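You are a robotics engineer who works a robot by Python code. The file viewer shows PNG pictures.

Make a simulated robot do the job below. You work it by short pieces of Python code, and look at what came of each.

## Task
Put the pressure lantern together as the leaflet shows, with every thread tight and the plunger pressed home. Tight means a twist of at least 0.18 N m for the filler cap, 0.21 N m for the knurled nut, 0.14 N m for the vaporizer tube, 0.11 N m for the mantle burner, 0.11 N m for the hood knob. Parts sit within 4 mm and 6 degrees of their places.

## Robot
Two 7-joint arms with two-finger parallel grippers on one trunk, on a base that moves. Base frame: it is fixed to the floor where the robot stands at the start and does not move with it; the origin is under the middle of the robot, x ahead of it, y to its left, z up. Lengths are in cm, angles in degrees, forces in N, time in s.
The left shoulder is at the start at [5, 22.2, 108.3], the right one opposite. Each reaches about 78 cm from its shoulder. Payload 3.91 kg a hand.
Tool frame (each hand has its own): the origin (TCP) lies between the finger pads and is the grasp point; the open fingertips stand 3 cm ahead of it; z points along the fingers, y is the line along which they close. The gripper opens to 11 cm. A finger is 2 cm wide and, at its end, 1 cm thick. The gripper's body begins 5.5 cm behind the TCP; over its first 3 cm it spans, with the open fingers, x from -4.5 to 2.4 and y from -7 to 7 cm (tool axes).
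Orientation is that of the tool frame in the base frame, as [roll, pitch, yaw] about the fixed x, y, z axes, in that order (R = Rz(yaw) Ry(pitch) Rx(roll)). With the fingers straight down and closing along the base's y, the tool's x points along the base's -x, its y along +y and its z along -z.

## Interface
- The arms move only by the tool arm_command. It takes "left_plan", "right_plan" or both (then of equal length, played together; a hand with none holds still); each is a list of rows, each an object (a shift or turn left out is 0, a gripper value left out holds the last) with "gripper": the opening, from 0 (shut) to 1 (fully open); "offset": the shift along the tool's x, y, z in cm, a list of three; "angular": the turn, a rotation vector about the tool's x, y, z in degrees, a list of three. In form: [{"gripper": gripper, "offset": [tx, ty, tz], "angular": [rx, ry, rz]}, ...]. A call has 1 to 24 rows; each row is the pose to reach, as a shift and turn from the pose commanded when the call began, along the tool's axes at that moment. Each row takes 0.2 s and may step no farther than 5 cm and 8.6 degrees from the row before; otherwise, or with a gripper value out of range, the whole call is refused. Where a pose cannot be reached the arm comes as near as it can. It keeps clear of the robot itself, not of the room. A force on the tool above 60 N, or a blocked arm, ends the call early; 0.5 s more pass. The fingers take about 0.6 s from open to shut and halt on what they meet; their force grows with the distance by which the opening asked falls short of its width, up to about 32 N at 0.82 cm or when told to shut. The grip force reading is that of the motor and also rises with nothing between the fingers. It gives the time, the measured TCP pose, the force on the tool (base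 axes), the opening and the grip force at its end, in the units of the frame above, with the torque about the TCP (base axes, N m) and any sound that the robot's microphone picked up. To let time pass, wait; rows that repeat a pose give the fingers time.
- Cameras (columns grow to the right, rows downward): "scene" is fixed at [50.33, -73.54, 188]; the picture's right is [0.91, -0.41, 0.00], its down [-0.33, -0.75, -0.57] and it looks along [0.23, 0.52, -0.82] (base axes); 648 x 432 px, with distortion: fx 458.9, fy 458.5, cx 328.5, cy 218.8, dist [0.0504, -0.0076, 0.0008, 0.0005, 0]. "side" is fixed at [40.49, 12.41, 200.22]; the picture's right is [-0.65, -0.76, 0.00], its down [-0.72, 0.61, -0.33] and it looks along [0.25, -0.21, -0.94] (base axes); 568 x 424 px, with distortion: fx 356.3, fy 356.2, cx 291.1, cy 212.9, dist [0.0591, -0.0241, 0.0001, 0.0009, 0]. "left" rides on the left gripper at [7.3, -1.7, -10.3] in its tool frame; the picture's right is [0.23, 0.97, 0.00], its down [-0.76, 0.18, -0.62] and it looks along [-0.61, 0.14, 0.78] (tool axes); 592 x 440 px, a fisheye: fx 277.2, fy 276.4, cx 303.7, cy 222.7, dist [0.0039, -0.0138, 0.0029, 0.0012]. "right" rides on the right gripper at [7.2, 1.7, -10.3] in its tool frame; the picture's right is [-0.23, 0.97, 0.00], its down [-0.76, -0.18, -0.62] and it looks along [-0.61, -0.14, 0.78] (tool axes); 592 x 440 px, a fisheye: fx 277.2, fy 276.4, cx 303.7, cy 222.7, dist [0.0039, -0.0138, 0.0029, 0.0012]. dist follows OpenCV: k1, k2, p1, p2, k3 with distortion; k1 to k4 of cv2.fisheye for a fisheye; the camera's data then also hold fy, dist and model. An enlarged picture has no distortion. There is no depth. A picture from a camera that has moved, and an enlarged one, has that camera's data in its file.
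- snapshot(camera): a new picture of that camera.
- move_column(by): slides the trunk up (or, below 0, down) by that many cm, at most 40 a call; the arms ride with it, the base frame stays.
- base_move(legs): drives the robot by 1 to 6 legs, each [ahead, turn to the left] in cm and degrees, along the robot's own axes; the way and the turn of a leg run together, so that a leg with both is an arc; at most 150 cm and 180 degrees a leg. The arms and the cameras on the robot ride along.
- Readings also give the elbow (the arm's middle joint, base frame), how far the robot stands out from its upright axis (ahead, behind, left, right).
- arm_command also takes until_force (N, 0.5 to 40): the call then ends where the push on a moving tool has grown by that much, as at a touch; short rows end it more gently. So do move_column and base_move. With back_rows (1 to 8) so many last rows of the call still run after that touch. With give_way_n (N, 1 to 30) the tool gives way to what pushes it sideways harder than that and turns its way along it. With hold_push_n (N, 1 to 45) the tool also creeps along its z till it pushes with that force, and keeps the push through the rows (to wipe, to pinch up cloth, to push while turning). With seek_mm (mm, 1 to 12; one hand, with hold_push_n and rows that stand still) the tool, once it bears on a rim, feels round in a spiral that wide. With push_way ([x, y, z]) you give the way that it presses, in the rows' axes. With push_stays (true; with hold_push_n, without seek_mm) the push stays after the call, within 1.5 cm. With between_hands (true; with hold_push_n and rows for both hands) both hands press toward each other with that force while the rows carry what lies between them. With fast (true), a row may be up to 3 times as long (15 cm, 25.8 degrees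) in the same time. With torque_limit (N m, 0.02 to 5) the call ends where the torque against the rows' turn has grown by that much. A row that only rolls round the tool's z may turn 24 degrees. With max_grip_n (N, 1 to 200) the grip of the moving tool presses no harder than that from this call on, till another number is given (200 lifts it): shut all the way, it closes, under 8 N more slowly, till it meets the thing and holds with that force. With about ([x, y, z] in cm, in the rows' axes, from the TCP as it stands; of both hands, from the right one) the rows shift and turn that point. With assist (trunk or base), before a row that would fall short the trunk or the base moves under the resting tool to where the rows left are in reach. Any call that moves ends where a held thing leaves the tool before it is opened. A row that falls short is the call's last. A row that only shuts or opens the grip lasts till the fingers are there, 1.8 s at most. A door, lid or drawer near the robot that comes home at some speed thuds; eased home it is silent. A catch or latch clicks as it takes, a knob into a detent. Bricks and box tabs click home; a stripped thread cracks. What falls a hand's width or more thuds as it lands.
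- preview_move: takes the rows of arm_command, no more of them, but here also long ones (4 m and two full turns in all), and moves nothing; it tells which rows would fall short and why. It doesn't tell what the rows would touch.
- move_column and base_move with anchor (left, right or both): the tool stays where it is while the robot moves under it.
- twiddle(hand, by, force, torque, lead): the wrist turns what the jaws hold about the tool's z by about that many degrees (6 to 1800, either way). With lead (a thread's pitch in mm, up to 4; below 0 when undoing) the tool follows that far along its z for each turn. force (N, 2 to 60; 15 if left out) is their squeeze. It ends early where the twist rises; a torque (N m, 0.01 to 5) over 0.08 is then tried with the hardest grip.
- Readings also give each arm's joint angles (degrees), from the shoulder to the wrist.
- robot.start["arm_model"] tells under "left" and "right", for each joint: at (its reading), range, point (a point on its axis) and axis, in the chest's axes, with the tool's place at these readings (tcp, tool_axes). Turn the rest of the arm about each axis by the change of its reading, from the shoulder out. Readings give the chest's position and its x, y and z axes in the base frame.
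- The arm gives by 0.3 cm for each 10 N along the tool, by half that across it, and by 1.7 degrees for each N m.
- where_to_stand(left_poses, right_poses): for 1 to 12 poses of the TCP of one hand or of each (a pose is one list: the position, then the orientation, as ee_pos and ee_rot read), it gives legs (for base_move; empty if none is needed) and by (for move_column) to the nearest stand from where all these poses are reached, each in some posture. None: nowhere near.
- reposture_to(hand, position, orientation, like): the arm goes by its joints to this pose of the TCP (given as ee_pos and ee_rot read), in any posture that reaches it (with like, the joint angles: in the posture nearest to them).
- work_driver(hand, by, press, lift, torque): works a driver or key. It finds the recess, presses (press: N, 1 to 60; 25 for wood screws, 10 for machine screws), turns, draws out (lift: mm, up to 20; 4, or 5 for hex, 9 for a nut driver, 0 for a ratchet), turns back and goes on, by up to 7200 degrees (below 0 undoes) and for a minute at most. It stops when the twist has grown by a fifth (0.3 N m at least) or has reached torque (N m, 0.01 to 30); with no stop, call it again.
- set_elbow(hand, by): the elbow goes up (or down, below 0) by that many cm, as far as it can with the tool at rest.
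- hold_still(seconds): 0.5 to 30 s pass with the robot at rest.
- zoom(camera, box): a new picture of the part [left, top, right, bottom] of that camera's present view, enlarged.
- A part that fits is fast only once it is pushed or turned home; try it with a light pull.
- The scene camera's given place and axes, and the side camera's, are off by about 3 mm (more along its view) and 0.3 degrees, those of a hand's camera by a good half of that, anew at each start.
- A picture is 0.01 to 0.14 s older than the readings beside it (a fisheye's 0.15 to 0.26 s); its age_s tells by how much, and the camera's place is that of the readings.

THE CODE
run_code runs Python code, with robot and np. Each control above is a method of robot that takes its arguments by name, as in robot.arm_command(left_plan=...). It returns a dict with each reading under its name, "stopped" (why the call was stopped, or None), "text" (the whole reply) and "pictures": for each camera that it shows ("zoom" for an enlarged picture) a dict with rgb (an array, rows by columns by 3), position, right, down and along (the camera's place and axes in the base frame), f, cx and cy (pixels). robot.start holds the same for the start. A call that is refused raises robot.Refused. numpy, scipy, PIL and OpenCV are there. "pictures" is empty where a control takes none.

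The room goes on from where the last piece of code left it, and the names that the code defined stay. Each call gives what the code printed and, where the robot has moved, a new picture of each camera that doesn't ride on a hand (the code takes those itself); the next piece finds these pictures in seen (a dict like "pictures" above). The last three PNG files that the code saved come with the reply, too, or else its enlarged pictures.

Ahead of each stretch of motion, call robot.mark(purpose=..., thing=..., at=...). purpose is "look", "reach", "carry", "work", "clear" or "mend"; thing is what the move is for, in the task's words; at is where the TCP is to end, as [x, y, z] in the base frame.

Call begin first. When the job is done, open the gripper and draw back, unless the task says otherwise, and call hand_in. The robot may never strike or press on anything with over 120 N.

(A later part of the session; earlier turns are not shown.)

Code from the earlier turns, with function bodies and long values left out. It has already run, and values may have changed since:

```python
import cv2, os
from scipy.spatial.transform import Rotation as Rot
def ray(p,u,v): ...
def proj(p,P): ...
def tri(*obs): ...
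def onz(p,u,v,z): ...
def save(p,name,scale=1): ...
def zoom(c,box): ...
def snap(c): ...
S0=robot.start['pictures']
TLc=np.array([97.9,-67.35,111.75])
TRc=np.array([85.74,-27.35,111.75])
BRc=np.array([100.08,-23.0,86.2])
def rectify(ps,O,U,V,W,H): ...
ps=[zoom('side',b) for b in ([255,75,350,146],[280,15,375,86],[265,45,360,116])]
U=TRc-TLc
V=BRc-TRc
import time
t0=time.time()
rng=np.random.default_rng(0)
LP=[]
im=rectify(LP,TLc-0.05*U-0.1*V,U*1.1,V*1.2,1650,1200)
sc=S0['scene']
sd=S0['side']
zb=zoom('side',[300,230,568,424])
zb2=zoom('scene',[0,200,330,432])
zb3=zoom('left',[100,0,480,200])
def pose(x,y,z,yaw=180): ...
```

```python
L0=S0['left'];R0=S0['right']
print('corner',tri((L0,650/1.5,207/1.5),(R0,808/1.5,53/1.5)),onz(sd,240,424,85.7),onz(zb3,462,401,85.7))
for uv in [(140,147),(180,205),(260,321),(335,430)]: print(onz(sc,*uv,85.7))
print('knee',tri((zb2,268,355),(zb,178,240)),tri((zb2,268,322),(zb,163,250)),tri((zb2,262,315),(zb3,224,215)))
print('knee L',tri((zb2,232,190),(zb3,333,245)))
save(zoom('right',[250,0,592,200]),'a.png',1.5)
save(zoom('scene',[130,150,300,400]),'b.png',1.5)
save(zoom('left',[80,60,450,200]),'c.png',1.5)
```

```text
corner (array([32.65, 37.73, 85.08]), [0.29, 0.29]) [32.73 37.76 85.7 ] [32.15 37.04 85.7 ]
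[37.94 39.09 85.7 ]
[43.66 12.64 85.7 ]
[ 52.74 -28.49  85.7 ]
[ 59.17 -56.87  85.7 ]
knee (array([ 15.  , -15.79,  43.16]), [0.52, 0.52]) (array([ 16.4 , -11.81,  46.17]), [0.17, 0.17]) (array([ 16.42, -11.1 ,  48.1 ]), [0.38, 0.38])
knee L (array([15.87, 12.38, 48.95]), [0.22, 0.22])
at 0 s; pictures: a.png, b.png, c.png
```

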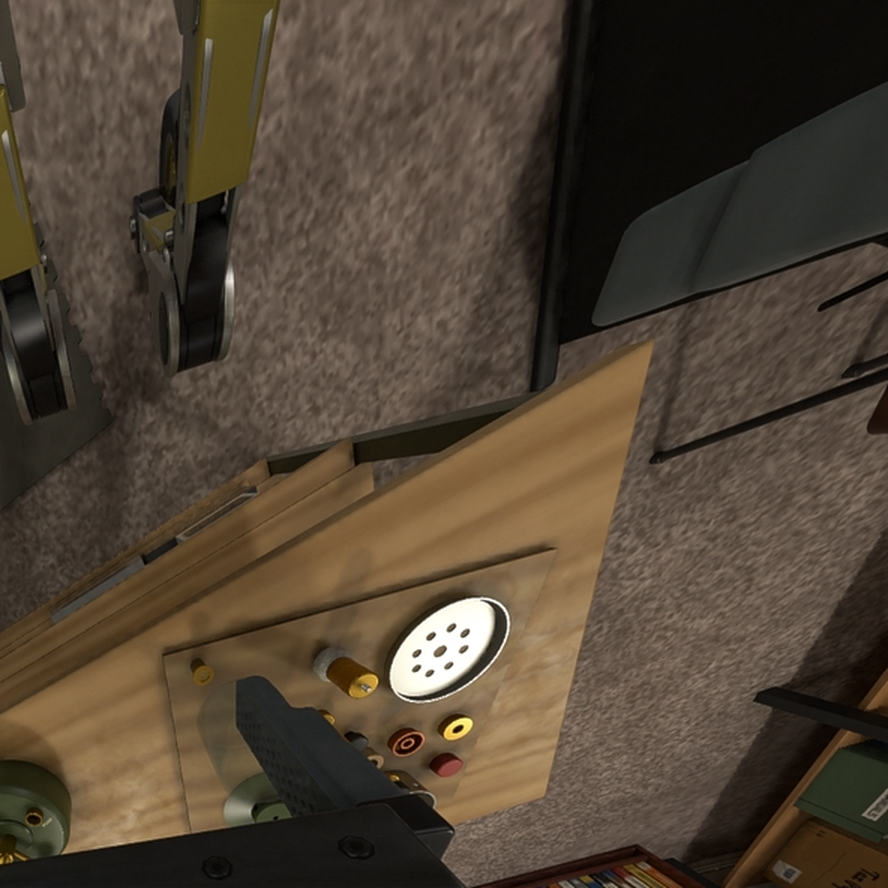

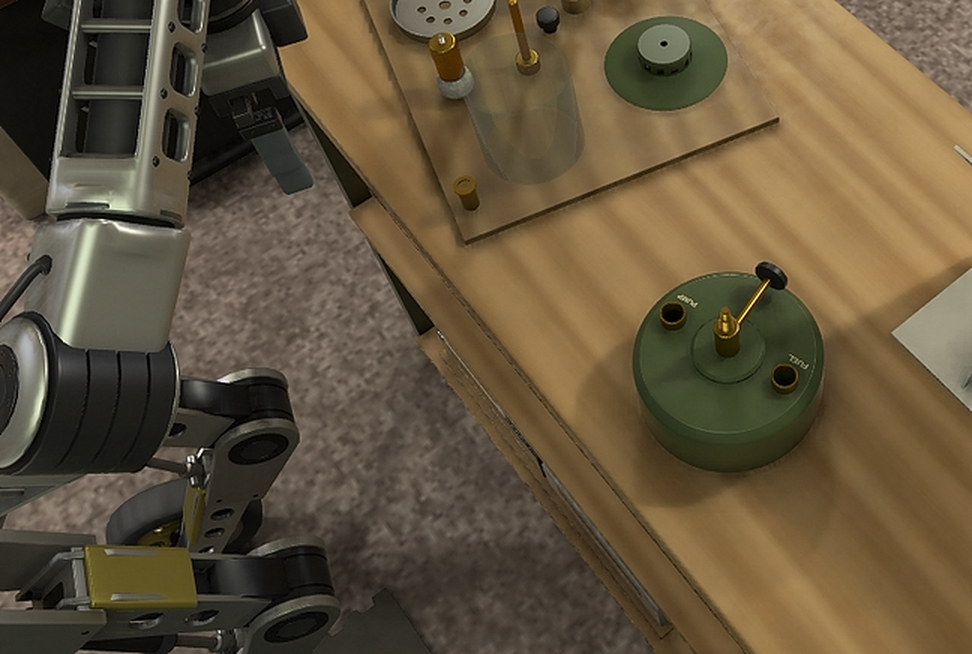

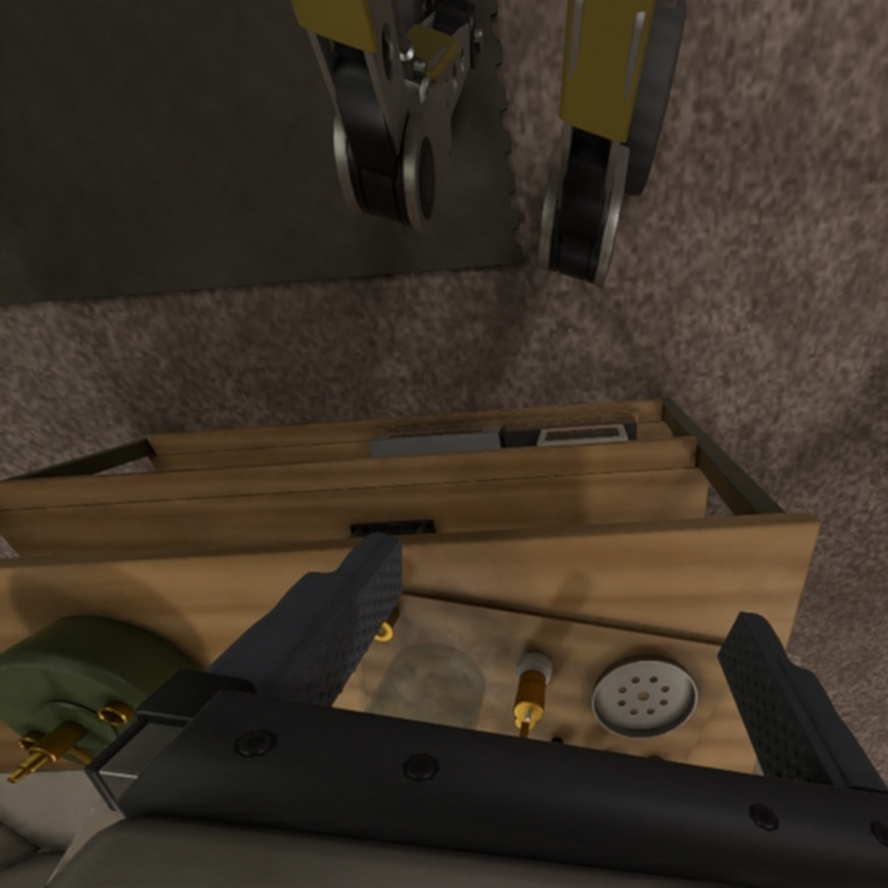

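```python
za=zoom('right',[250,0,592,200]); zc=zoom('left',[80,60,450,200])
nu=np.array([0.957,0.289]); nv=np.array([-0.289,0.957])
for a,c in [((352,438),(697,438)),((267,461),(663,401)),((655,342),(819,516))]:
    X,e=tri((za,a[0]/1.5,a[1]/1.5),(zc,c[0]/1.5,c[1]/1.5)); print(X,e,X[:2]@nu,X[:2]@nv)
AM=robot.start['arm_model']
def rv(axis,ang):
    a=np.asarray(axis,float);a=a/np.linalg.norm(a);K=np.array([[0,-a[2],a[1]],[a[2],0,-a[0]],[-a[1],a[0],0]])
    return np.eye(3)+np.sin(ang)*K+(1-np.cos(ang))*K@K
def fk(h,q,jac=False):
    m=AM[h];R=np.eye(3);t=np.zeros(3);ax=[];pt=[]
    for i in range(7):
        a=np.array(m['axis'][i]);p=np.array(m['point'][i])
        ax.append(R@a);pt.append(R@p+t)
        Ri=rv(a,np.radians(q[i]-m['at'][i]))
        t=t+R@(p-Ri@p);R=R@Ri
    P=R@np.array(m['tcp'])+t;Rt=R@np.array(m['tool_axes']).T
    if jac:
        J=np.array([np.r_[np.cross(ax[i],P-pt[i]),ax[i]] for i in range(7)]).T
        return P,Rt,J,pt
    return P,Rt,pt
def ik(h,P,R,q0,free_roll=False,it=80):
    rg=np.array(AM[h]['range']);q=np.array(q0,float);mid=rg.mean(1);hw=(rg[:,1]-rg[:,0])/2
    for k in range(it):
        p,r,J,pt=fk(h,q,True)
        e=np.r_[P-p,Rot.from_matrix(R@r.T).as_rotvec()*20]
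        J=J.copy();J[3:]*=20
        if free_roll:
            z=R[:,2];e[3:]=np.cross(r[:,2],z)*20;J[3:]-=np.outer(z,z@J[3:])
        Ji=J.T@np.linalg.inv(J@J.T+1.0*np.eye(6))
        g=-((q-mid)/hw)**7*0.3
        dq=Ji@e+(np.eye(7)-Ji@J)@g*(k<it-10)
        dq*=min(1,0.3/max(np.abs(dq).max(),1e-9))
        q=np.clip(q+np.degrees(dq),rg[:,0],rg[:,1])
    return q,np.linalg.norm(e),np.minimum(q-rg[:,0],rg[:,1]-q),pt
def Rdown(xaz,tilt=0):
    # fingers down, tool x pointing to azimuth xaz; tilt>0 swings the fingers toward tool +x
    a=np.radians(xaz);x=np.array([np.cos(a),np.sin(a),0]);z=np.array([0,0,-1.]);y=np.cross(z,x)
    return np.stack([x,y,z],1)@rv([0,1,0],np.radians(tilt))
def tochest(b,P,R):
    Rb=rv([0,0,1],np.radians(b[2]));return Rb.T@(np.array(P)-np.array([b[0],b[1],b[3]])),Rb.T@R
PL={'cap':(71.3,34.5,90),'collar':(75,27.9,92),'plate':(54.2,28.9,90),'burner':(52.2,16.2,95),'burnerup':(52.2,14,108),'strainer':(49.4,1.4,92),'globe':(57.4,6.1,98),'globeup':(58,2,116),'fuel':(69.1,-32.1,97),'fuelup':(69.1,-32.1,104),'top':(65.85,-27.3,127),'nut':(65.85,-27.3,101)}
for b in [(22,-8,-20,122),(25,-16,-10,122),(23,-16,0,122),(24,-20,0,122),(22,-14,-10,122),(26,-22,10,122),(24,-20,0,118)]:
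    print(b,'u',round(np.array(b[:2])@nu,1))
    for n,P in PL.items():
        p,r=tochest(b,P,Rdown(180))
        q,e,mg,pt=ik('left',p,r,AM['left']['at'])
        print('   ',n,q.round(0),round(e,2),'margin',mg[:6].min().round(0),'elbow',pt[3].round(0))
```

```text
[34.01 34.67 48.16] [0.04, 0.04] 42.5672 23.3503
[34.41 35.12  9.36] [0.12, 0.12] 43.08004999999999 23.665349999999997
[32.46 37.7  85.12] [0.25, 0.25] 41.95952 26.697960000000002
(22, -8, -20, 122) u 18.7
    cap [  58.   91.  -84.   86.  -87.   64. -166.] 0.0 margin 51.0 elbow [ 6. 52. -1.]
    collar [  65.   83.  -83.   87.  -92.   72. -156.] 0.0 margin 43.0 elbow [10. 52. -2.]
    plate [  29.  115.  -80.  127. -101.   39. -140.] 0.0 margin 17.0 elbow [ 0. 50.  9.]
    burner [  51.  104.  -80.  144. -110.   68. -112.] 2.62 margin 0.0 elbow [ 1. 52.  4.]
    burnerup [  61.  105.  -48.  144.  -74.   90. -112.] 4.02 margin 0.0 elbow [ 0. 51.  4.]
    strainer [  67.   59.  -99.  144. -121.   84.  -71.] 1.2 margin 0.0 elbow [20. 47. -7.]
    globe [  79.   75.  -91.  139. -101.   85.  -95.] 0.0 margin 5.0 elbow [14. 50. -2.]
    globeup [ 127.   62. -101.  130.  -63.   96.  -92.] 0.0 margin 14.0 elbow [18. 47.  9.]
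    fuel [  85.  -10.  -96.   44.  -90.   83. -106.] 0.0 margin 13.0 elbow [34. 15. -3.]
    fuelup [  94.   -9.  -97.   46.  -81.   87. -106.] 0.0 margin 14.0 elbow [34. 16.  2.]
    top [ 126.   -5. -106.   47.  -51.  102. -109.] 0.0 margin 13.0 elbow [29. 18. 17.]
    nut [  94.    4. -100.   72.  -83.   82.  -93.] 0.0 margin 27.0 elbow [35. 22.  2.]
(25, -16, -10, 122) u 19.3
    cap [  59.   82.  -79.   73.  -88.   69. -172.] 2.58 margin 46.0 elbow [11. 51. -3.]
    collar [  70.   75.  -85.   77.  -91.   74. -169.] 0.0 margin 41.0 elbow [14. 51. -3.]
    plate [  36.  110.  -80.  117.  -93.   46. -160.] 0.0 margin 27.0 elbow [ 0. 51.  7.]
    burner [  48.  107.  -77.  142. -105.   64. -131.] 0.0 margin 2.0 elbow [ 0. 51.  5.]
    burnerup [  57.  112.  -48.  144.  -75.   86. -132.] 1.1 margin 0.0 elbow [-2. 50.  6.]
    strainer [  60.   70.  -94.  144. -124.   83.  -88.] 3.66 margin 0.0 elbow [15. 49. -6.]
    globe [  76.   80.  -88.  139. -101.   84. -110.] 0.0 margin 5.0 elbow [12. 51. -2.]
    globeup [ 127.   66. -100.  132.  -63.   98. -104.] 0.0 margin 12.0 elbow [16. 49.  8.]
    fuel [  87.   -5.  -98.   65.  -89.   82. -100.] 0.0 margin 18.0 elbow [34. 18. -2.]
    fuelup [  97.   -4.  -99.   66.  -79.   84. -101.] 0.0 margin 19.0 elbow [34. 18.  3.]
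    top [ 131.    1. -103.   65.  -48.   97. -107.] 0.0 margin 18.0 elbow [28. 21. 19.]
    nut [  95.    6. -100.   86.  -84.   81.  -91.] 0.0 margin 29.0 elbow [35. 23.  2.]
(23, -16, 0, 122) u 17.4
    cap [  72.   60.  -87.   57.  -90.   74. -172.] 3.84 margin 41.0 elbow [21. 47. -5.]
    collar [  77.   53.  -91.   59.  -91.   77. -172.] 0.68 margin 38.0 elbow [24. 45. -4.]
    plate [  55.   91.  -81.  110.  -99.   65. -160.] 0.0 margin 34.0 elbow [ 6. 52. -0.]
    burner [  66.   86.  -84.  132. -104.   78. -132.] 0.0 margin 12.0 elbow [ 9. 52. -2.]
    burnerup [ 100.   83.  -88.  135.  -81.   97. -127.] 0.0 margin 9.0 elbow [10. 52.  1.]
    strainer [  72.   55.  -99.  138. -115.   82.  -94.] 0.0 margin 6.0 elbow [22. 46. -6.]
    globe [  86.   61.  -97.  127.  -98.   83. -114.] 0.0 margin 17.0 elbow [21. 47. -1.]
    globeup [ 123.   50. -102.  119.  -65.   92. -112.] 0.0 margin 23.0 elbow [22. 44. 11.]
    fuel [  83.  -23.  -94.   39.  -93.   85. -117.] 0.51 margin 0.0 elbow [31.  9. -3.]
    fuelup [  94.  -23.  -95.   41.  -83.   89. -116.] 0.0 margin 0.0 elbow [32.  9.  1.]
    top [ 127.  -16. -100.   43.  -51.  102. -120.] 0.0 margin 7.0 elbow [28. 12. 17.]
    nut [  93.   -8.  -98.   69.  -84.   83. -104.] 0.0 margin 15.0 elbow [34. 16.  1.]
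(24, -20, 0, 122) u 17.2
    cap [  70.   61.  -84.   50.  -90.   75. -172.] 6.65 margin 40.0 elbow [20. 47. -5.]
    collar [  76.   55.  -89.   55.  -90.   77. -172.] 2.99 margin 38.0 elbow [23. 46. -4.]
    plate [  52.   95.  -80.  105.  -95.   62. -168.] 0.0 margin 39.0 elbow [ 5. 52.  1.]
    burner [  60.   93.  -79.  130. -102.   74. -141.] 0.0 margin 14.0 elbow [ 5. 52.  0.]
    burnerup [  83.   92.  -71.  134.  -81.   98. -137.] 0.0 margin 10.0 elbow [ 6. 52.  1.]
    strainer [  66.   66.  -95.  141. -117.   81. -102.] 0.0 margin 3.0 elbow [18. 49. -6.]
    globe [  83.   70.  -93.  128.  -98.   84. -121.] 0.0 margin 16.0 elbow [17. 50. -2.]
    globeup [ 124.   59. -102.  122.  -66.   96. -117.] 0.0 margin 19.0 elbow [19. 47.  9.]
    fuel [  86.  -12.  -97.   58.  -90.   83. -110.] 0.0 margin 11.0 elbow [34. 14. -2.]
    fuelup [  96.  -12.  -97.   60.  -80.   86. -110.] 0.0 margin 11.0 elbow [34. 14.  3.]
    top [ 130.   -6. -101.   59.  -49.   98. -116.] 0.0 margin 17.0 elbow [28. 17. 18.]
    nut [  95.    0. -100.   81.  -84.   81. -100.] 0.0 margin 23.0 elbow [35. 20.  2.]
(22, -14, -10, 122) u 17.0
    cap [  63.   76.  -81.   69.  -90.   72. -172.] 2.05 margin 43.0 elbow [13. 51. -4.]
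    collar [  73.   69.  -87.   71.  -91.   75. -168.] 0.0 margin 40.0 elbow [17. 49. -4.]
    plate [  42.  105.  -79.  116.  -96.   53. -156.] 0.0 margin 28.0 elbow [ 2. 52.  4.]
    burner [  55.   98.  -78.  138. -104.   71. -127.] 0.0 margin 6.0 elbow [ 3. 52.  2.]
    burnerup [  72.   97.  -60.  142.  -79.   96. -124.] 0.0 margin 2.0 elbow [ 4. 52.  2.]
    strainer [  66.   63.  -97.  143. -119.   82.  -87.] 0.0 margin 1.0 elbow [19. 48. -6.]
    globe [  81.   72.  -92.  133.  -99.   84. -109.] 0.0 margin 11.0 elbow [16. 50. -2.]
    globeup [ 125.   60. -102.  125.  -65.   96. -106.] 0.0 margin 19.0 elbow [19. 47.  9.]
    fuel [  85.  -12.  -96.   48.  -90.   83. -110.] 0.0 margin 11.0 elbow [34. 14. -3.]
    fuelup [  95.  -11.  -97.   50.  -81.   87. -109.] 0.0 margin 12.0 elbow [34. 14.  2.]
    top [ 127.   -6. -104.   51.  -50.  101. -114.] 0.0 margin 14.0 elbow [29. 17. 17.]
    nut [  94.    2. -100.   74.  -84.   82.  -98.] 0.0 margin 25.0 elbow [35. 21.  2.]
(26, -22, 10, 122) u 18.5
    cap [  74.   44.  -87.   35.  -90.   76. -172.] 9.47 margin 33.0 elbow [27. 41. -6.]
    collar [  78.   40.  -90.   42.  -90.   78. -172.] 5.54 margin 37.0 elbow [29. 40. -5.]
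    plate [  66.   82.  -88.   99.  -97.   69. -172.] 0.13 margin 45.0 elbow [10. 51. -2.]
    burner [  71.   82.  -87.  125. -102.   79. -146.] 0.0 margin 19.0 elbow [11. 51. -2.]
    burnerup [ 102.   80.  -91.  129.  -82.   97. -141.] 0.0 margin 15.0 elbow [12. 51.  1.]
    strainer [  71.   59.  -98.  138. -115.   81. -109.] 0.0 margin 6.0 elbow [21. 47. -6.]
    globe [  87.   60.  -97.  124.  -97.   83. -126.] 0.0 margin 20.0 elbow [22. 47. -1.]
    globeup [ 122.   50. -101.  118.  -65.   93. -123.] 0.0 margin 22.0 elbow [23. 44. 11.]
    fuel [  84.  -20.  -95.   56.  -93.   84. -114.] 0.0 margin 3.0 elbow [32. 10. -3.]
    fuelup [  95.  -20.  -95.   57.  -82.   87. -113.] 0.0 margin 3.0 elbow [32. 10.  2.]
    top [ 130.  -13.  -98.   56.  -48.   99. -121.] 0.0 margin 10.0 elbow [27. 14. 18.]
    nut [  94.   -8.  -98.   78.  -84.   82. -104.] 0.0 margin 15.0 elbow [34. 16.  2.]
(24, -20, 0, 118) u 17.2
    cap [  76.   63.  -86.   54.  -90.   79. -172.] 6.04 margin 36.0 elbow [20. 48. -4.]
    collar [  82.   57.  -90.   58.  -90.   81. -172.] 2.56 margin 34.0 elbow [23. 46. -3.]
    plate [  57.   98.  -78.  108.  -92.   69. -169.] 0.0 margin 36.0 elbow [ 3. 52.  1.]
    burner [  65.   95.  -75.  132.  -95.   81. -142.] 0.0 margin 12.0 elbow [ 5. 52.  1.]
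    burnerup [  96.   89.  -75.  132.  -75.  106. -136.] 0.0 margin 9.0 elbow [ 7. 52.  1.]
    strainer [  76.   68.  -95.  144. -108.   84. -102.] 0.47 margin 0.0 elbow [18. 49. -3.]
    globe [  92.   71.  -95.  129.  -91.   88. -121.] 0.0 margin 15.0 elbow [17. 50.  0.]
    globeup [ 131.   57. -103.  118.  -60.   99. -119.] 0.0 margin 16.0 elbow [19. 46. 11.]
    fuel [  92.  -12.  -97.   60.  -85.   84. -109.] 0.0 margin 11.0 elbow [34. 14.  1.]
    fuelup [ 102.  -12.  -98.   59.  -75.   88. -111.] 0.0 margin 11.0 elbow [33. 14.  6.]
    top [ 133.   -9. -102.   49.  -45.  104. -121.] 0.0 margin 11.0 elbow [26. 16. 20.]
    nut [ 101.    0. -100.   81.  -78.   83. -101.] 0.0 margin 23.0 elbow [34. 20.  5.]
at 0 s; pictures: 067_zoom.png, 068_zoom.png
```

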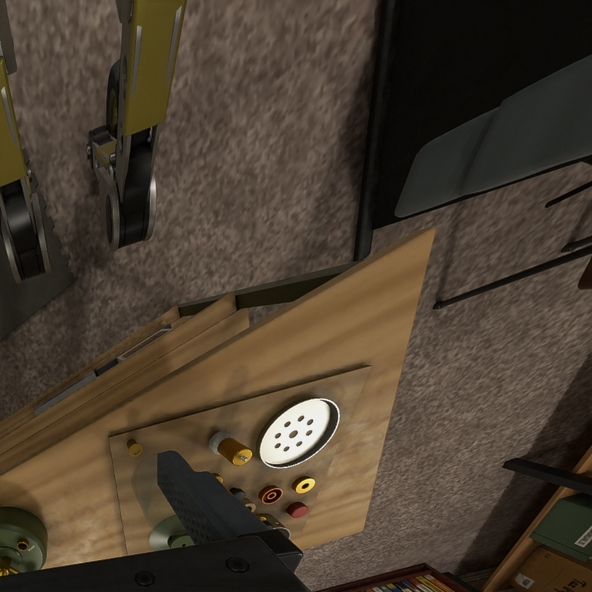

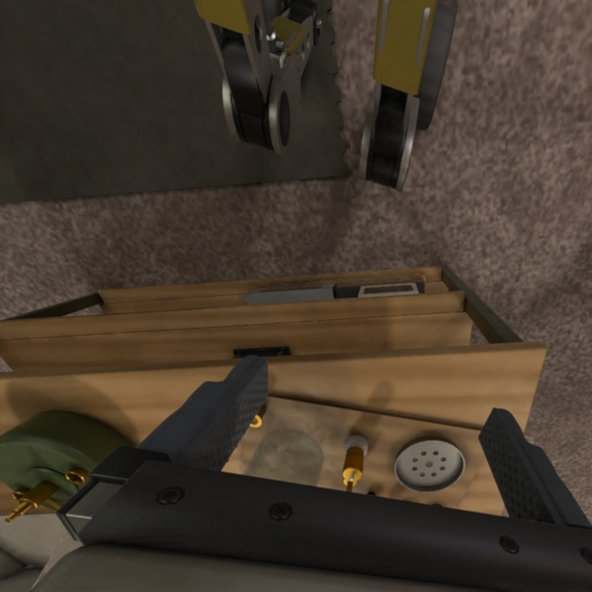

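```python
from scipy.ndimage import map_coordinates, gaussian_filter
from scipy.optimize import least_squares
def zoomat(c,P,half=None,base=None):
    base=base or (S0[c] if c in('scene','side') else snap(c))
    u,v=proj(base,P)[0];H,W=base['rgb'].shape[:2]
    hw=half or W/12; hh=hw*H/W if c in('scene','side') else hw
    b=[max(0,u-hw),max(0,v-hh),min(W,u+hw),min(H,v+hh)]
    p=zoom(c,[round(x) for x in b]);p['cam']=c
    if c in('left','right'): p['base']={k:base[k] for k in('position','right','down','along')}
    return p
def circ(c,r,n=120,a0=0,a1=360):
    a=np.radians(np.linspace(a0,a1,n,endpoint=(a1-a0)<360));return np.stack([c[0]+r*np.cos(a),c[1]+r*np.sin(a),np.full(n,c[2])],1)
def topview(p,c,half,N=400):
    g=np.linspace(-half,half,N);Y,X=np.meshgrid(-g,-g)   # up = +x, left = +y
    P=np.stack([c[0]+X,c[1]+Y,np.full_like(X,c[2])],-1).reshape(-1,3)
    uv=proj(p,P).reshape(N,N,2).astype(np.float32)
    return cv2.remap(p['rgb'],uv[...,0],uv[...,1],cv2.INTER_CUBIC)
def fitcirc(p,c,r,w=0.25,a0=0,a1=360,fixr=False,sign=0,iters=3):
    c=np.array(c,float);im=p['rgb'].astype(float)
    im=np.stack([gaussian_filter(im[...,k],0.8) for k in range(3)],-1)
    for it in range(iters):
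        a=np.radians(np.linspace(a0,a1,90));s=np.linspace(-w,w,41)
        P=np.stack([c[0]+(r+s[None])*np.cos(a)[:,None],c[1]+(r+s[None])*np.sin(a)[:,None],np.full((90,41),c[2])],-1)
        uv=proj(p,P.reshape(-1,3))
        V=np.stack([map_coordinates(im[...,k],[uv[:,1],uv[:,0]],order=1,mode='nearest') for k in range(3)],-1).reshape(90,41,3)
        G=np.gradient(V,axis=1)
        g=np.linalg.norm(G,axis=2) if sign==0 else np.maximum(sign*G.sum(2),0)
        j=g.argmax(1);pts=P[np.arange(90),j,:2];wt=np.sqrt(np.minimum(g.max(1)/max(np.median(g.max(1)),1e-6),1.5))
        f=lambda x:wt*(np.hypot(pts[:,0]-x[0],pts[:,1]-x[1])-(r if fixr else x[2]))
        o=least_squares(f,[c[0],c[1],r],loss='cauchy',f_scale=0.02)
        c[:2]=o.x[:2]; r=r if fixr else o.x[2]; w=max(w*0.6,0.06)
    return c,float(r),float(np.median(np.abs(o.fun)))
def draw(p,circles,crop=None,size=400):
    im=np.ascontiguousarray(p['rgb']).copy()
    if crop is not None:
        uv=proj(p,circ(crop[0],crop[1]));m=(uv.max(0)+uv.min(0))/2;h=(uv.max(0)-uv.min(0)).max()/2
    else:
        m=np.array(im.shape[1::-1])/2;h=m.max()
    s=size/(2*h);M=np.array([[s,0,size/2-s*m[0]],[0,s,size/2-s*m[1]]])
    out=cv2.warpAffine(im,M,(size,size),flags=cv2.INTER_CUBIC)
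    for c,r in circles:
        for q in proj(p,circ(c,r,48)):
            q=M@np.r_[q,1];cv2.circle(out,(int(q[0]*16),int(q[1]*16)),12,(0,255,255),-1,cv2.LINE_AA,4)
    return out
def sheet(ims,name,cols=4):
    while len(ims)%cols: ims=ims+[np.zeros_like(ims[0])]
    save(np.vstack([np.hstack(ims[i:i+cols]) for i in range(0,len(ims),cols)]),name)
PT={'stud':(65.85,-27.31,99.9),'pump':(62.55,-22.54,93.96),'fuel':(69.11,-32.13,93.9),'cap':(71.34,34.49,88.46),'nut':(65.19,33.76,87.9),'cup':(66.09,27.89,88.1),'plunger':(67.83,23.18,95.3),'knob':(64,20.8,89.12),'vap':(60.22,16.4,97.18),'collar':(75.03,27.87,91.65),'strainer':(49.43,1.43,89.83),'burner':(52.2,16.15,95.5),'plate':(54.19,28.86,86.9),'globe':(57.39,6.12,98.1),'hood':(74.06,10.88,89.73)}
Z0={}
for n,P in PT.items():
    P=np.array(P);Pm=P.copy();Pm[2]=(P[2]+ (92 if P[1]<-10 else 86.4))/2
    for c in('scene','side'): Z0[n,c]=zoomat(c,Pm)
for n in ['pump','strainer','cap','nut','cup','plate','burner']:
    Z0[n,'right']=zoomat('right',PT[n],base=S0['right'])
for n in ['pump','strainer','plate','burner']:
    Z0[n,'left']=zoomat('left',PT[n],base=S0['left'])
def sideview(p,c,hw,z0,z1,ppc=50):
    o=np.array(p['position']);d=np.array(c[:2])-o[:2];d/=np.linalg.norm(d);r=np.array([d[1],-d[0]])
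    s=np.arange(-hw*ppc,hw*ppc)/ppc;z=z1-np.arange(0,(z1-z0)*ppc)/ppc
    S,Zz=np.meshgrid(s,z);P=np.stack([c[0]+S*r[0],c[1]+S*r[1],Zz],-1).reshape(-1,3)
    uv=proj(p,P).reshape(len(z),len(s),2).astype(np.float32)
    im=cv2.remap(p['rgb'],uv[...,0],uv[...,1],cv2.INTER_CUBIC)
    for k in range(int(np.ceil(z0)),int(z1)+1):
        y=int((z1-k)*ppc);cv2.line(im,(0,y),(8,y),(255,255,0),1);cv2.putText(im,str(k),(9,y+4),0,0.35,(255,255,0),1)
    for k in range(-int(hw),int(hw)+1):
        x=int((k+hw)*ppc);cv2.line(im,(x,0),(x,8),(255,255,0),1)
    return im
sheet([sideview(Z0[n,'scene'],PT[n],2.6,83.5,98.5) for n in ['strainer','plunger','vap','burner','knob']],'a.png',5)
sheet([sideview(Z0[n,'scene'],PT[n],2.6,83.5,91,60) for n in ['cap','nut','cup','knob']],'b.png',4)
sheet([sideview(Z0[n,'scene'],PT[n],2.6,89,101.5,70) for n in ['fuel','stud','pump']],'c.png',3)
```

```text
at 0 s; pictures: a.png, b.png, c.png
```

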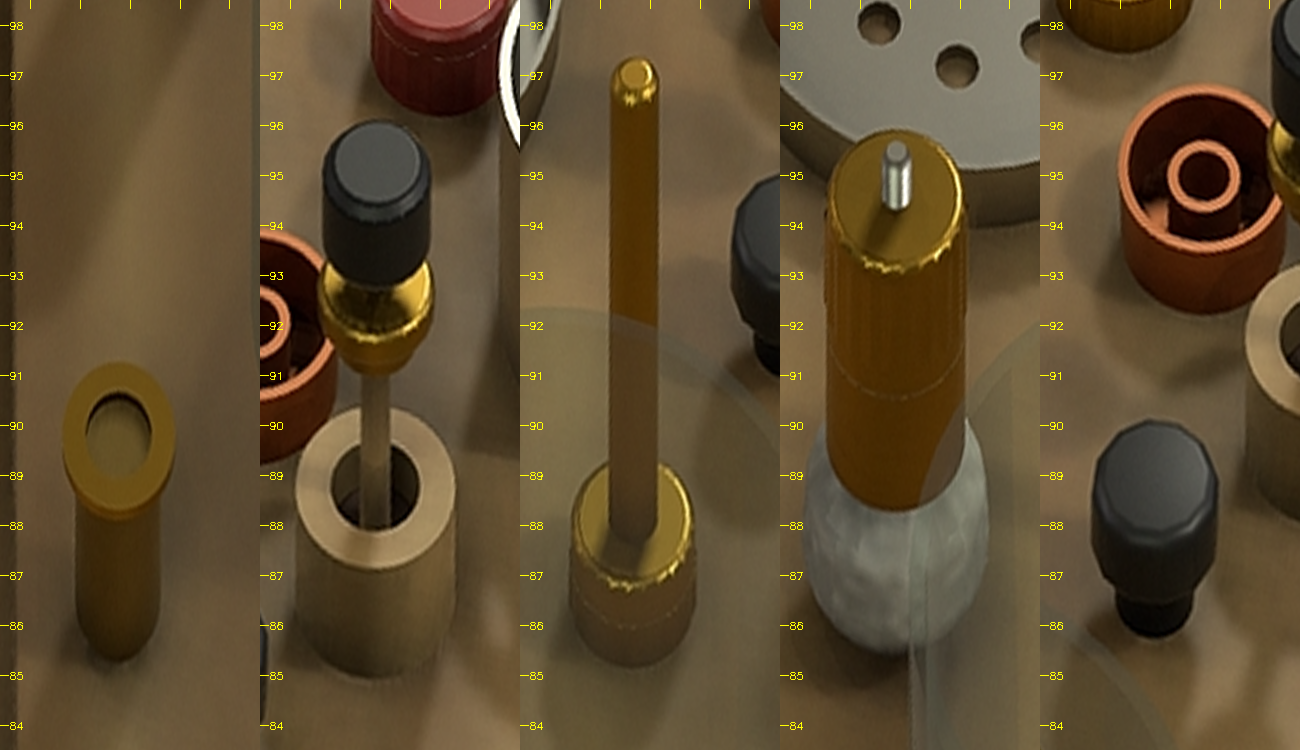

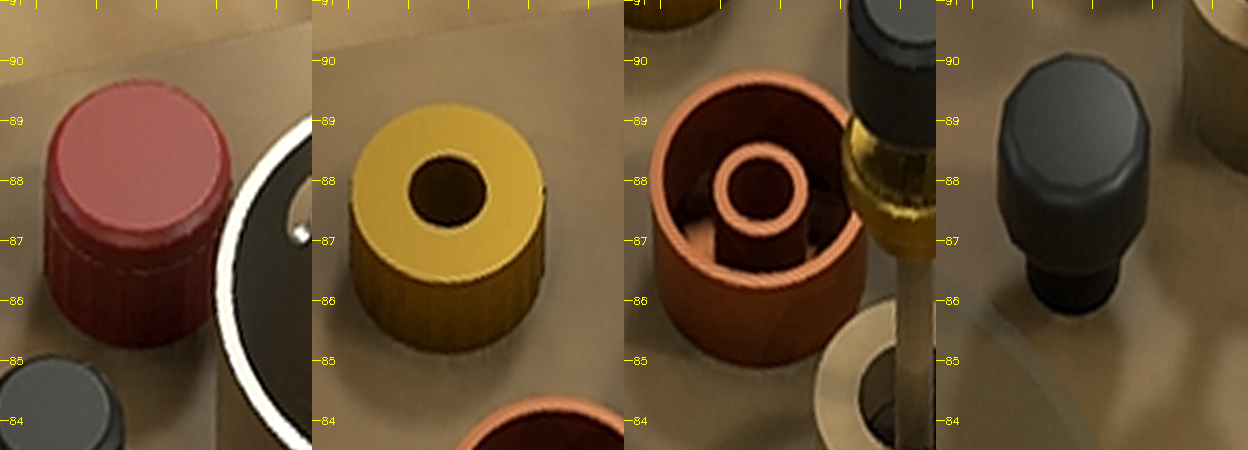

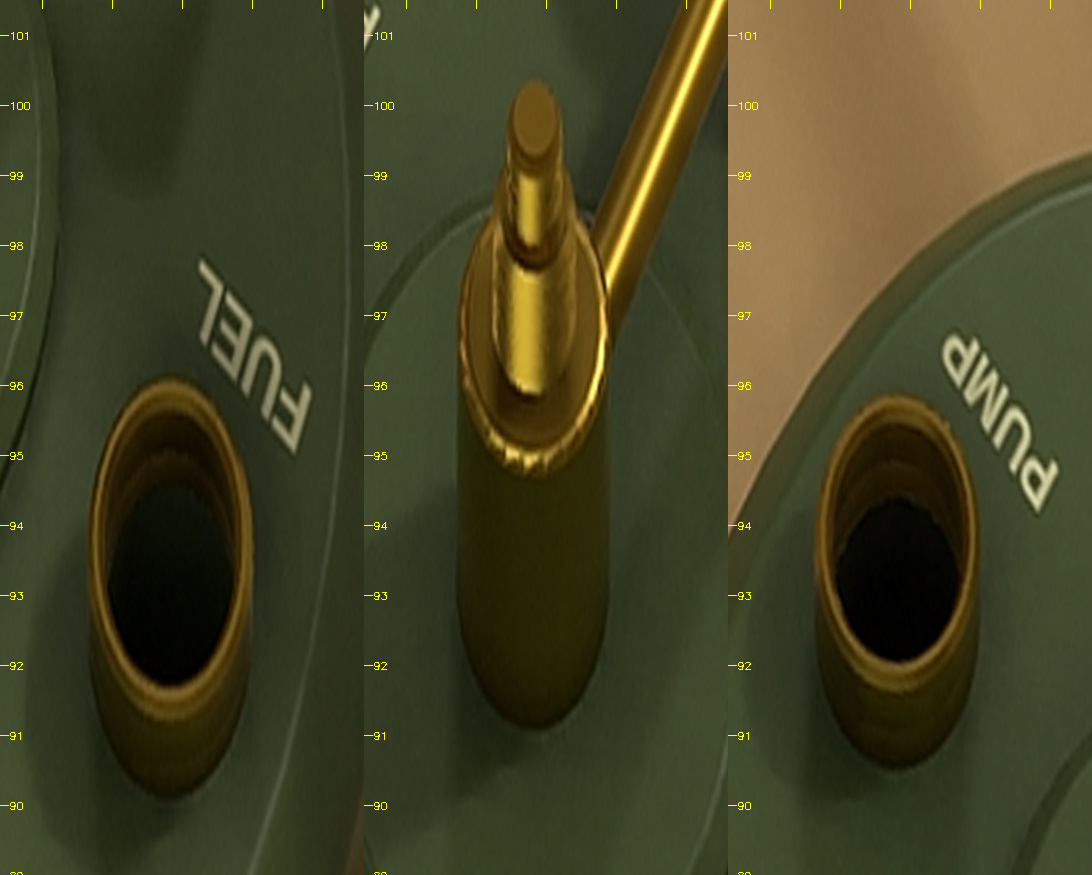

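```python
RAD={'stud':0.36,'pump':1.12,'fuel':1.12,'cap':1.36,'nut':1.6,'cup':1.8,'plunger':0.85,'knob':1.0,'vap':0.3,'collar':3.2,'strainer':1.1,'burner':0.22,'plate':0.62,'globe':4.3,'hood':2.3}
SH={'scene':None}
res={};ims=[]
keys=[k for k in Z0]
for (n,c) in keys:
    p=Z0[n,c]
    im=topview(p,PT[n],max(RAD[n]*1.6,1.5),200)
    cv2.putText(im,n+' '+c,(2,12),0,0.45,(0,255,255),1);cv2.drawMarker(im,(100,100),(0,255,255),0,8)
    ims.append(im)
sheet(ims,'a.png',8)
```

```text
at 0 s; pictures: a.png
```

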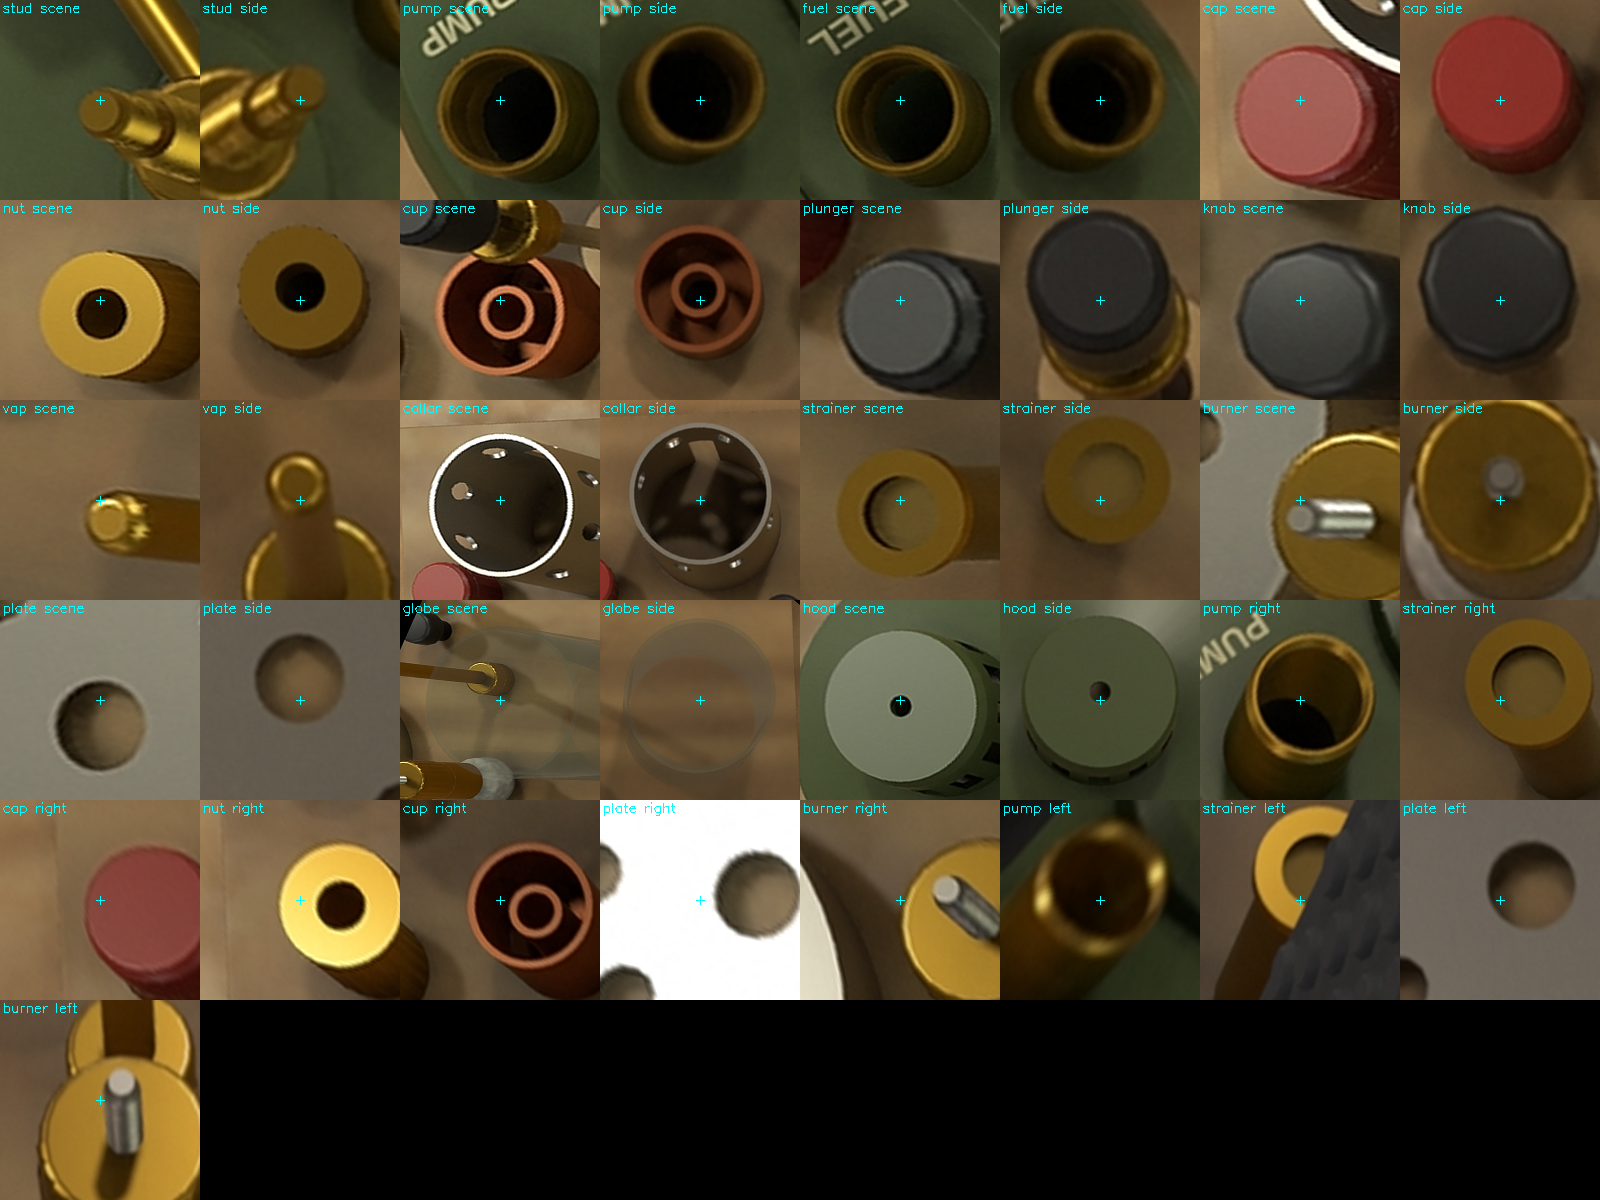

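```python
CAL={c:np.zeros(6) for c in('scene','side','left','right')}
def corr(p,cal=None):
    c=p['cam'];d=(cal or CAL)[c]
    q=dict(p)
    if c in('left','right'):
        b=p.get('base',p);B=np.stack([b['right'],b['down'],b['along']],1)
        t=B@d[:3];Rr=Rot.from_rotvec(B@np.radians(d[3:])).as_matrix()
    else:
        t=d[:3];Rr=Rot.from_rotvec(np.radians(d[3:])).as_matrix()
    q['position']=np.array(p['position'])+t
    for k in('right','down','along'): q[k]=Rr@np.array(p[k])
    return q
init={('stud','scene'):(101,111,None),('stud','side'):(105,88,None),('pump','scene'):(99,111,None),('pump','side'):(106,86,None),('fuel','scene'):(96,110,None),('fuel','side'):(107,87,None),
('cap','scene'):(101,113,None),('cap','side'):(100,84,None),('nut','scene'):(102,113,0.65),('nut','side'):(100,87,0.65),('cup','scene'):(106,112,0.76),('cup','side'):(98,89,0.76),
('plunger','scene'):(101,116,None),('plunger','side'):(97,76,None),('knob','scene'):(105,118,None),('knob','side'):(98,82,None),('vap','scene'):(108,120,None),('vap','side'):(96,82,None),
('collar','scene'):(101,105,3.5),('collar','side'):(100,93,3.5),('strainer','scene'):(101,112,1.1),('strainer','side'):(107,80,1.1),('burner','scene'):(101,119,None),('burner','side'):(103,75,None),
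('plate','scene'):(100,125,0.68),('plate','side'):(100,79,0.68),('hood','scene'):(101,106,2.8),('hood','side'):(100,91,2.8),
('pump','right'):(112,93,None),('strainer','right'):(129,82,1.1),('nut','right'):(141,104,0.65),('cup','right'):(135,110,0.76),('plate','right'):(158,94,0.68),('burner','right'):(146,88,None),('pump','left'):(102,88,None),('plate','left'):(131,85,0.68),('burner','left'):(121,82,None)}
OBS=[]
def addobs(n,p,c,sig=0.02):
    uv=proj(p,c)[0];q={k:v for k,v in p.items() if k!='rgb'};OBS.append((n,q,uv,sig))
for (n,cm),(u,v,r) in init.items():
    half=max(RAD[n]*1.6,1.5);s=2*half/199
    c=np.array(PT[n])+[-(v-99.5)*s,-(u-99.5)*s,0]
    if r:
        c2,r2,e=fitcirc(Z0[n,cm],c,r,w=0.12);print(n,cm,(c2-c).round(3),round(r2,3),round(e,3));c=c2
    addobs(n,Z0[n,cm],c,0.015 if r else 0.035)
def ba(verbose=True):
    names=sorted({o[0] for o in OBS});cams=list(CAL)
    pics={}
    for o in OBS:
        if o[1]['cam'] in('left','right'): pics.setdefault(tuple(np.round(o[1]['position'],3)),len(pics))
    x0=np.r_[np.concatenate([CAL[c] for c in cams]),np.concatenate([PT[n] for n in names]),np.zeros(6*len(pics))]
    rays=[ray(o[1],*o[2])[1] for o in OBS]
    def f(x,det=False):
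        cal={c:x[6*i:6*i+6] for i,c in enumerate(cams)};out=[];k=24+3*len(names)
        for o,d in zip(OBS,rays):
            p=o[1];cl=dict(cal)
            if p['cam'] in('left','right'):
                j=pics[tuple(np.round(p['position'],3))];cl[p['cam']]=cal[p['cam']]+x[k+6*j:k+6*j+6]
            q=corr(p,cl);i=names.index(o[0]);X=x[24+3*i:27+3*i]
            B0=np.stack([p['right'],p['down'],p['along']]);B1=np.stack([q['right'],q['down'],q['along']])
            a=B1@(X-q['position']);b=B0@d
            e=(a[:2]-b[:2]/b[2]*a[2])
            out.append(e if det else e/o[3])
        if det: return out
        pr=[cal[c]/(0.3 if c in('scene','side') else 0.18) for c in cams]
        pn=x[k:].reshape(-1,6)/np.array([.02,.02,.02,.05,.05,.05])
        return np.r_[np.concatenate(out),np.concatenate(pr),pn.ravel(),(x[24:k]-x0[24:k])/3]
    o=least_squares(f,x0,loss='soft_l1',f_scale=2.0)
    cov=np.linalg.inv(o.jac.T@o.jac);sd=np.sqrt(np.diag(cov))
    for i,c in enumerate(cams):
        CAL[c]=o.x[6*i:6*i+6]
        if verbose: print(c,CAL[c].round(2),'+-',sd[6*i:6*i+6].round(2))
    for i,n in enumerate(names):
        PT[n]=o.x[24+3*i:27+3*i]
        if verbose: print(n,PT[n].round(2),'+-',sd[24+3*i:27+3*i].round(2))
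    for ob,e in zip(OBS,f(o.x,True)):
        if np.abs(e).max()>2.5*ob[3]: print('  off',ob[0],ob[1]['cam'],np.round(ob[1]['position']),e.round(3))
ba()
```

```text
nut scene [-0.009  0.016  0.   ] 0.65 0.01
nut side [0.005 0.008 0.   ] 0.634 0.009
cup scene [ 0.005 -0.009  0.   ] 0.775 0.009
cup side [-0.027  0.01   0.   ] 0.775 0.01
collar scene [0.002 0.029 0.   ] 3.426 0.012
collar side [-0.004  0.007  0.   ] 3.406 0.007
strainer scene [-0.023  0.005  0.   ] 1.128 0.01
strainer side [0.015 0.009 0.   ] 1.121 0.007
plate scene [-0.009 -0.003  0.   ] 0.67 0.008
plate side [0.007 0.01  0.   ] 0.669 0.009
hood scene [0.01  0.025 0.   ] 2.793 0.01
hood side [ 0.001 -0.005  0.   ] 2.798 0.012
strainer right [0.007 0.017 0.   ] 1.113 0.006
nut right [-0.036  0.005  0.   ] 0.621 0.019
cup right [-0.015 -0.004  0.   ] 0.763 0.022
plate right [-0.017 -0.002  0.   ] 0.649 0.018
plate left [-0.009 -0.004  0.   ] 0.66 0.004
scene [ 0.14 -0.   -0.16 -0.21 -0.19 -0.33] +- [0.22 0.24 0.24 0.12 0.14 0.12]
side [ 0.11 -0.08 -0.07 -0.06 -0.08 -0.02] +- [0.23 0.24 0.2  0.14 0.13 0.11]
left [ 0.07 -0.08 -0.14  0.04  0.03 -0.08] +- [0.14 0.15 0.13 0.15 0.13 0.11]
right [ 0.02  0.06 -0.03 -0.07  0.01  0.06] +- [0.13 0.13 0.13 0.13 0.12 0.11]
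burner [52.88 15.92 94.91] +- [0.16 0.16 0.2 ]
cap [72.21 34.44 87.55] +- [0.22 0.21 0.26]
collar [75.89 27.75 90.8 ] +- [0.21 0.19 0.24]
cup [66.89 27.87 87.  ] +- [0.2  0.19 0.25]
fuel [ 69.61 -32.55  93.74] +- [0.19 0.17 0.22]
hood [74.86 10.63 89.02] +- [0.2  0.17 0.23]
knob [64.75 20.68 88.23] +- [0.19 0.18 0.24]
nut [65.99 33.7  86.99] +- [0.2  0.2  0.25]
plate [54.87 28.76 86.08] +- [0.18 0.19 0.25]
plunger [68.65 23.09 94.49] +- [0.19 0.18 0.23]
pump [ 63.09 -22.94  93.65] +- [0.18 0.16 0.2 ]
strainer [50.08  1.06 89.39] +- [0.16 0.15 0.21]
stud [ 66.36 -27.72  99.58] +- [0.18 0.16 0.2 ]
vap [60.91 16.28 96.32] +- [0.17 0.16 0.21]
at 0 s; pictures: none, as the robot has not moved
```

```python
def endpose(legs,x=0,y=0,h=0):
    for a,t in legs:
        c=a*(np.sinc(t/360));x+=c*np.cos(np.radians(h+t/2));y+=c*np.sin(np.radians(h+t/2));h+=t
    return x,y,h
legs=[[13.0,-70],[15.9,58]]
print(endpose(legs))
robot.mark(purpose='reach',thing='strainer',at=[58,-34,133.8])
r=robot.move_column(by=14);print(r['text'])
r=robot.base_move(legs=legs);print(r['text'])
ST=r
```

```text
(np.float64(21.492979249821055), np.float64(-16.992949829143058), -12)
time: 2.3
left_ee_pos: [30.56, 15.59, 128.66]
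left_ee_rot: [-179.9, 0.0, -180.0]
left_wrist_force: [-0.6, -0.8, 0.2]
left_ft_torque: [0.0, 0.01, -0.03]
left_gripper_width: 10.99
left_grip_force: 0.0
left_joint angles: [119.4, 41.5, -70.8, 110.4, -52.4, 115.3, -98.3]
left_elbow: [24.98, 40.39, 134.22]
right_ee_pos: [39.31, -8.86, 133.61]
right_ee_rot: [-180.0, 0.0, 179.9]
right_wrist_force: [0.8, -0.1, 0.4]
right_ft_torque: [0.01, -0.02, -0.01]
right_gripper_width: 11.01
right_grip_force: 0.0
right_joint angles: [129.1, 22.3, -85.9, 78.4, -55.8, 113.9, -115.1]
right_elbow: [26.71, -31.53, 140.01]
trunk travel left (down, up): [-46.5, 1.7]
robot x, y, heading: [-0.04, 0.09, -0.0]
stands out: [43.9, 29.3, 47.2, 38.1]
chest position: [0.05, 0.1, 122.03]
chest axes: [[1.0, 0.0, -0.0002], [0.0, 1.0, 0.0], [0.0002, 0.0, 1.0]]
time: 12.0
left_ee_pos: [52.23, -14.48, 128.61]
left_ee_rot: [-179.9, 0.0, 155.2]
left_wrist_force: [-0.2, 0.0, 0.3]
left_ft_torque: [-0.01, 0.04, 0.01]
left_gripper_width: 10.99
left_grip_force: 0.0
left_joint angles: [119.3, 41.4, -70.6, 110.4, -52.4, 115.4, -98.2]
left_elbow: [57.92, 10.47, 134.4]
right_ee_pos: [50.0, -40.43, 133.83]
right_ee_rot: [180.0, 0.0, 155.0]
right_wrist_force: [-0.4, 0.4, 1.0]
right_ft_torque: [-0.01, 0.01, 0.01]
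right_gripper_width: 11.01
right_grip_force: 0.1
right_joint angles: [129.1, 22.3, -85.8, 78.2, -55.9, 114.1, -115.2]
right_elbow: [29.33, -55.91, 140.26]
trunk travel left (down, up): [-46.3, 2.0]
robot x, y, heading: [17.61, -15.63, -24.9]
stands out: [43.9, 29.3, 47.2, 38.0]
chest position: [18.21, -15.75, 122.2]
chest axes: [[0.9071, -0.421, 0.0], [0.421, 0.9071, 0.0], [0.0, 0.0, 1.0]]
stops so far: 1
stopped in leg 2: the robot was blocked (the scanner: something stands in the base's way); the commanded pose is now the measured one
at 12 s; pictures: scene, side
```

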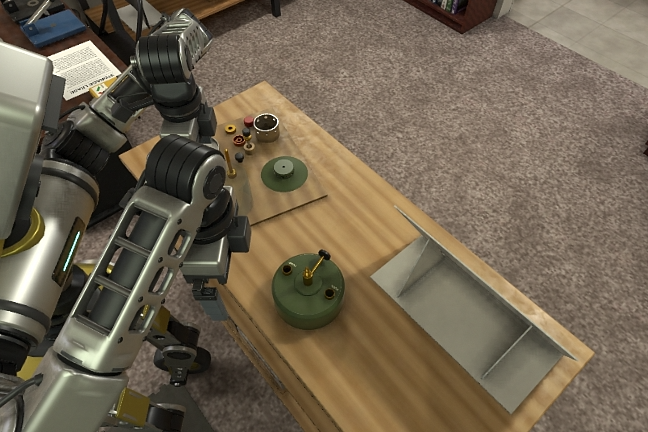

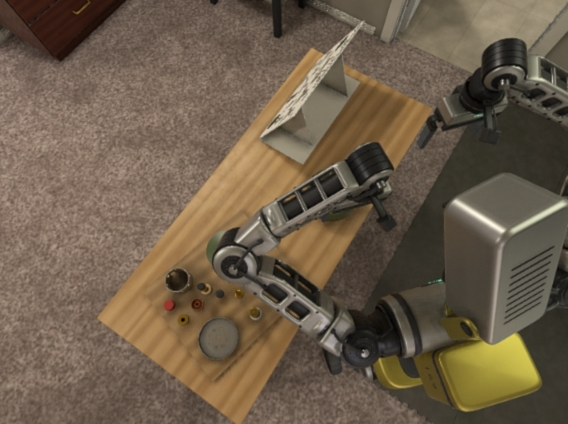

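```python
def state():
    global ST
    ST=robot.snapshot(camera='left');return ST
r=robot.snapshot(camera='left');print(r.keys());print(r['text'])
b=(18.0,-15.7,-24.9,122.2)
def chk(h,n,P,R,q0=None,b=b):
    p,r_=tochest(b,P,R);q,e,mg,pt=ik(h,p,r_,q0 if q0 is not None else AM[h]['at'],it=150)
    Rb=rv([0,0,1],np.radians(b[2]))
    print(h,n,q.round(0),'err',round(e,2),'margin',mg[:6].min().round(0),'elbow',(Rb@pt[3]+[b[0],b[1],b[3]]).round(0));return q
for n,P,az in [('cap',(72.2,34.4,89.5),120),('collar',(75.9,27.8,92),120),('plate',(54.9,28.8,89),120),('burner',(52.9,15.9,94),120),('burnerup',(53,14,106),120),('globe',(58,5.8,98),120),('globeup',(59,0,116),120),('vap',(60.9,16.3,93),120),('fuel',(69.6,-32.5,96),120),('fuelup',(69.6,-32.5,104),120),('top',(66.4,-27.7,127),120),('nut',(66.4,-27.7,100),120),('strainer',(50.1,1.1,92),30)]:
    chk('left',n,P,Rdown(az))
chk('right','strainer',(50.1,1.1,92),Rdown(30));chk('right','strainer',(50.1,1.1,100),Rdown(30));chk('right','fuel',(69.6,-32.5,97),Rdown(30));chk('right','fuel',(69.6,-32.5,103),Rdown(30))
for t in (60,75): chk('right','steady',(58.5,-33,94),Rdown(30,t))
```

```text
dict_keys(['stopped', 'text', 'taken', 'pictures'])
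taken
left cap [  53.   88.  -83.   58.  -74.   64. -172.] err 26.93 margin 51.0 elbow [ 47.  28. 121.]
left collar [  55.   84.  -73.   63.  -85.   72. -172.] err 22.72 margin 43.0 elbow [ 48.  27. 120.]
left plate [  61.  117. -105.  108.  -89.   47. -172.] err 19.01 margin 30.0 elbow [ 34.  32. 128.]
left burner [ -29.  144.  -48.  134. -134.   -1. -139.] err 0.0 margin 3.0 elbow [ 51.  14. 142.]
left burnerup [  93.  121.  -85.  139.  -85.   96. -172.] err 8.62 margin 5.0 elbow [ 31.  32. 122.]
left globe [  28.  100.  -45.  133.  -95.   72. -172.] err 1.61 margin 11.0 elbow [ 44.  29. 126.]
left globeup [ 119.   79.  -92.  126.  -70.  108. -165.] err 0.0 margin 7.0 elbow [ 50.  26. 126.]
left vap [  24.  108.  -60.  118.  -90.   53. -172.] err 9.75 margin 26.0 elbow [ 42.  29. 129.]
left fuel [  86.   13.  -98.   64.  -90.   81. -164.] err 0.0 margin 34.0 elbow [ 61.  -5. 120.]
left fuelup [  94.   14.  -96.   66.  -84.   87. -164.] err 0.0 margin 28.0 elbow [ 61.  -5. 124.]
left top [ 122.   17.  -97.   65.  -63.  106. -166.] err 0.0 margin 9.0 elbow [ 57.  -2. 137.]
left nut [  92.   25.  -98.   85.  -88.   83. -156.] err 0.0 margin 32.0 elbow [ 62.   1. 123.]
left strainer [  70.   88. -104.  144. -120.   72. -172.] err 25.12 margin 0.0 elbow [ 47.  28. 121.]
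right strainer [  62.  -23.  -94.   60. -116.   91.   45.] err 17.28 margin 0.0 elbow [ 40. -36. 110.]
right strainer [ 83. -23. -92.  65. -95.  89.  50.] err 16.61 margin 0.0 elbow [ 43. -37. 119.]
right fuel [ 84. -13. -94.  35. -91.  84.  -6.] err 0.0 margin 10.0 elbow [ 43. -42. 119.]
right fuel [ 92. -12. -96.  38. -84.  88.  -5.] err 0.0 margin 11.0 elbow [ 43. -43. 123.]
right steady [  18.   22.  -41.  111. -142.   49.   -9.] err 0.0 margin 22.0 elbow [ 18. -51.  96.]
right steady [ 51.  40. -91. 108. -32. -18. -91.] err 0.0 margin 36.0 elbow [ 23. -62. 107.]
at 12 s; pictures: none, as the robot has not moved
```

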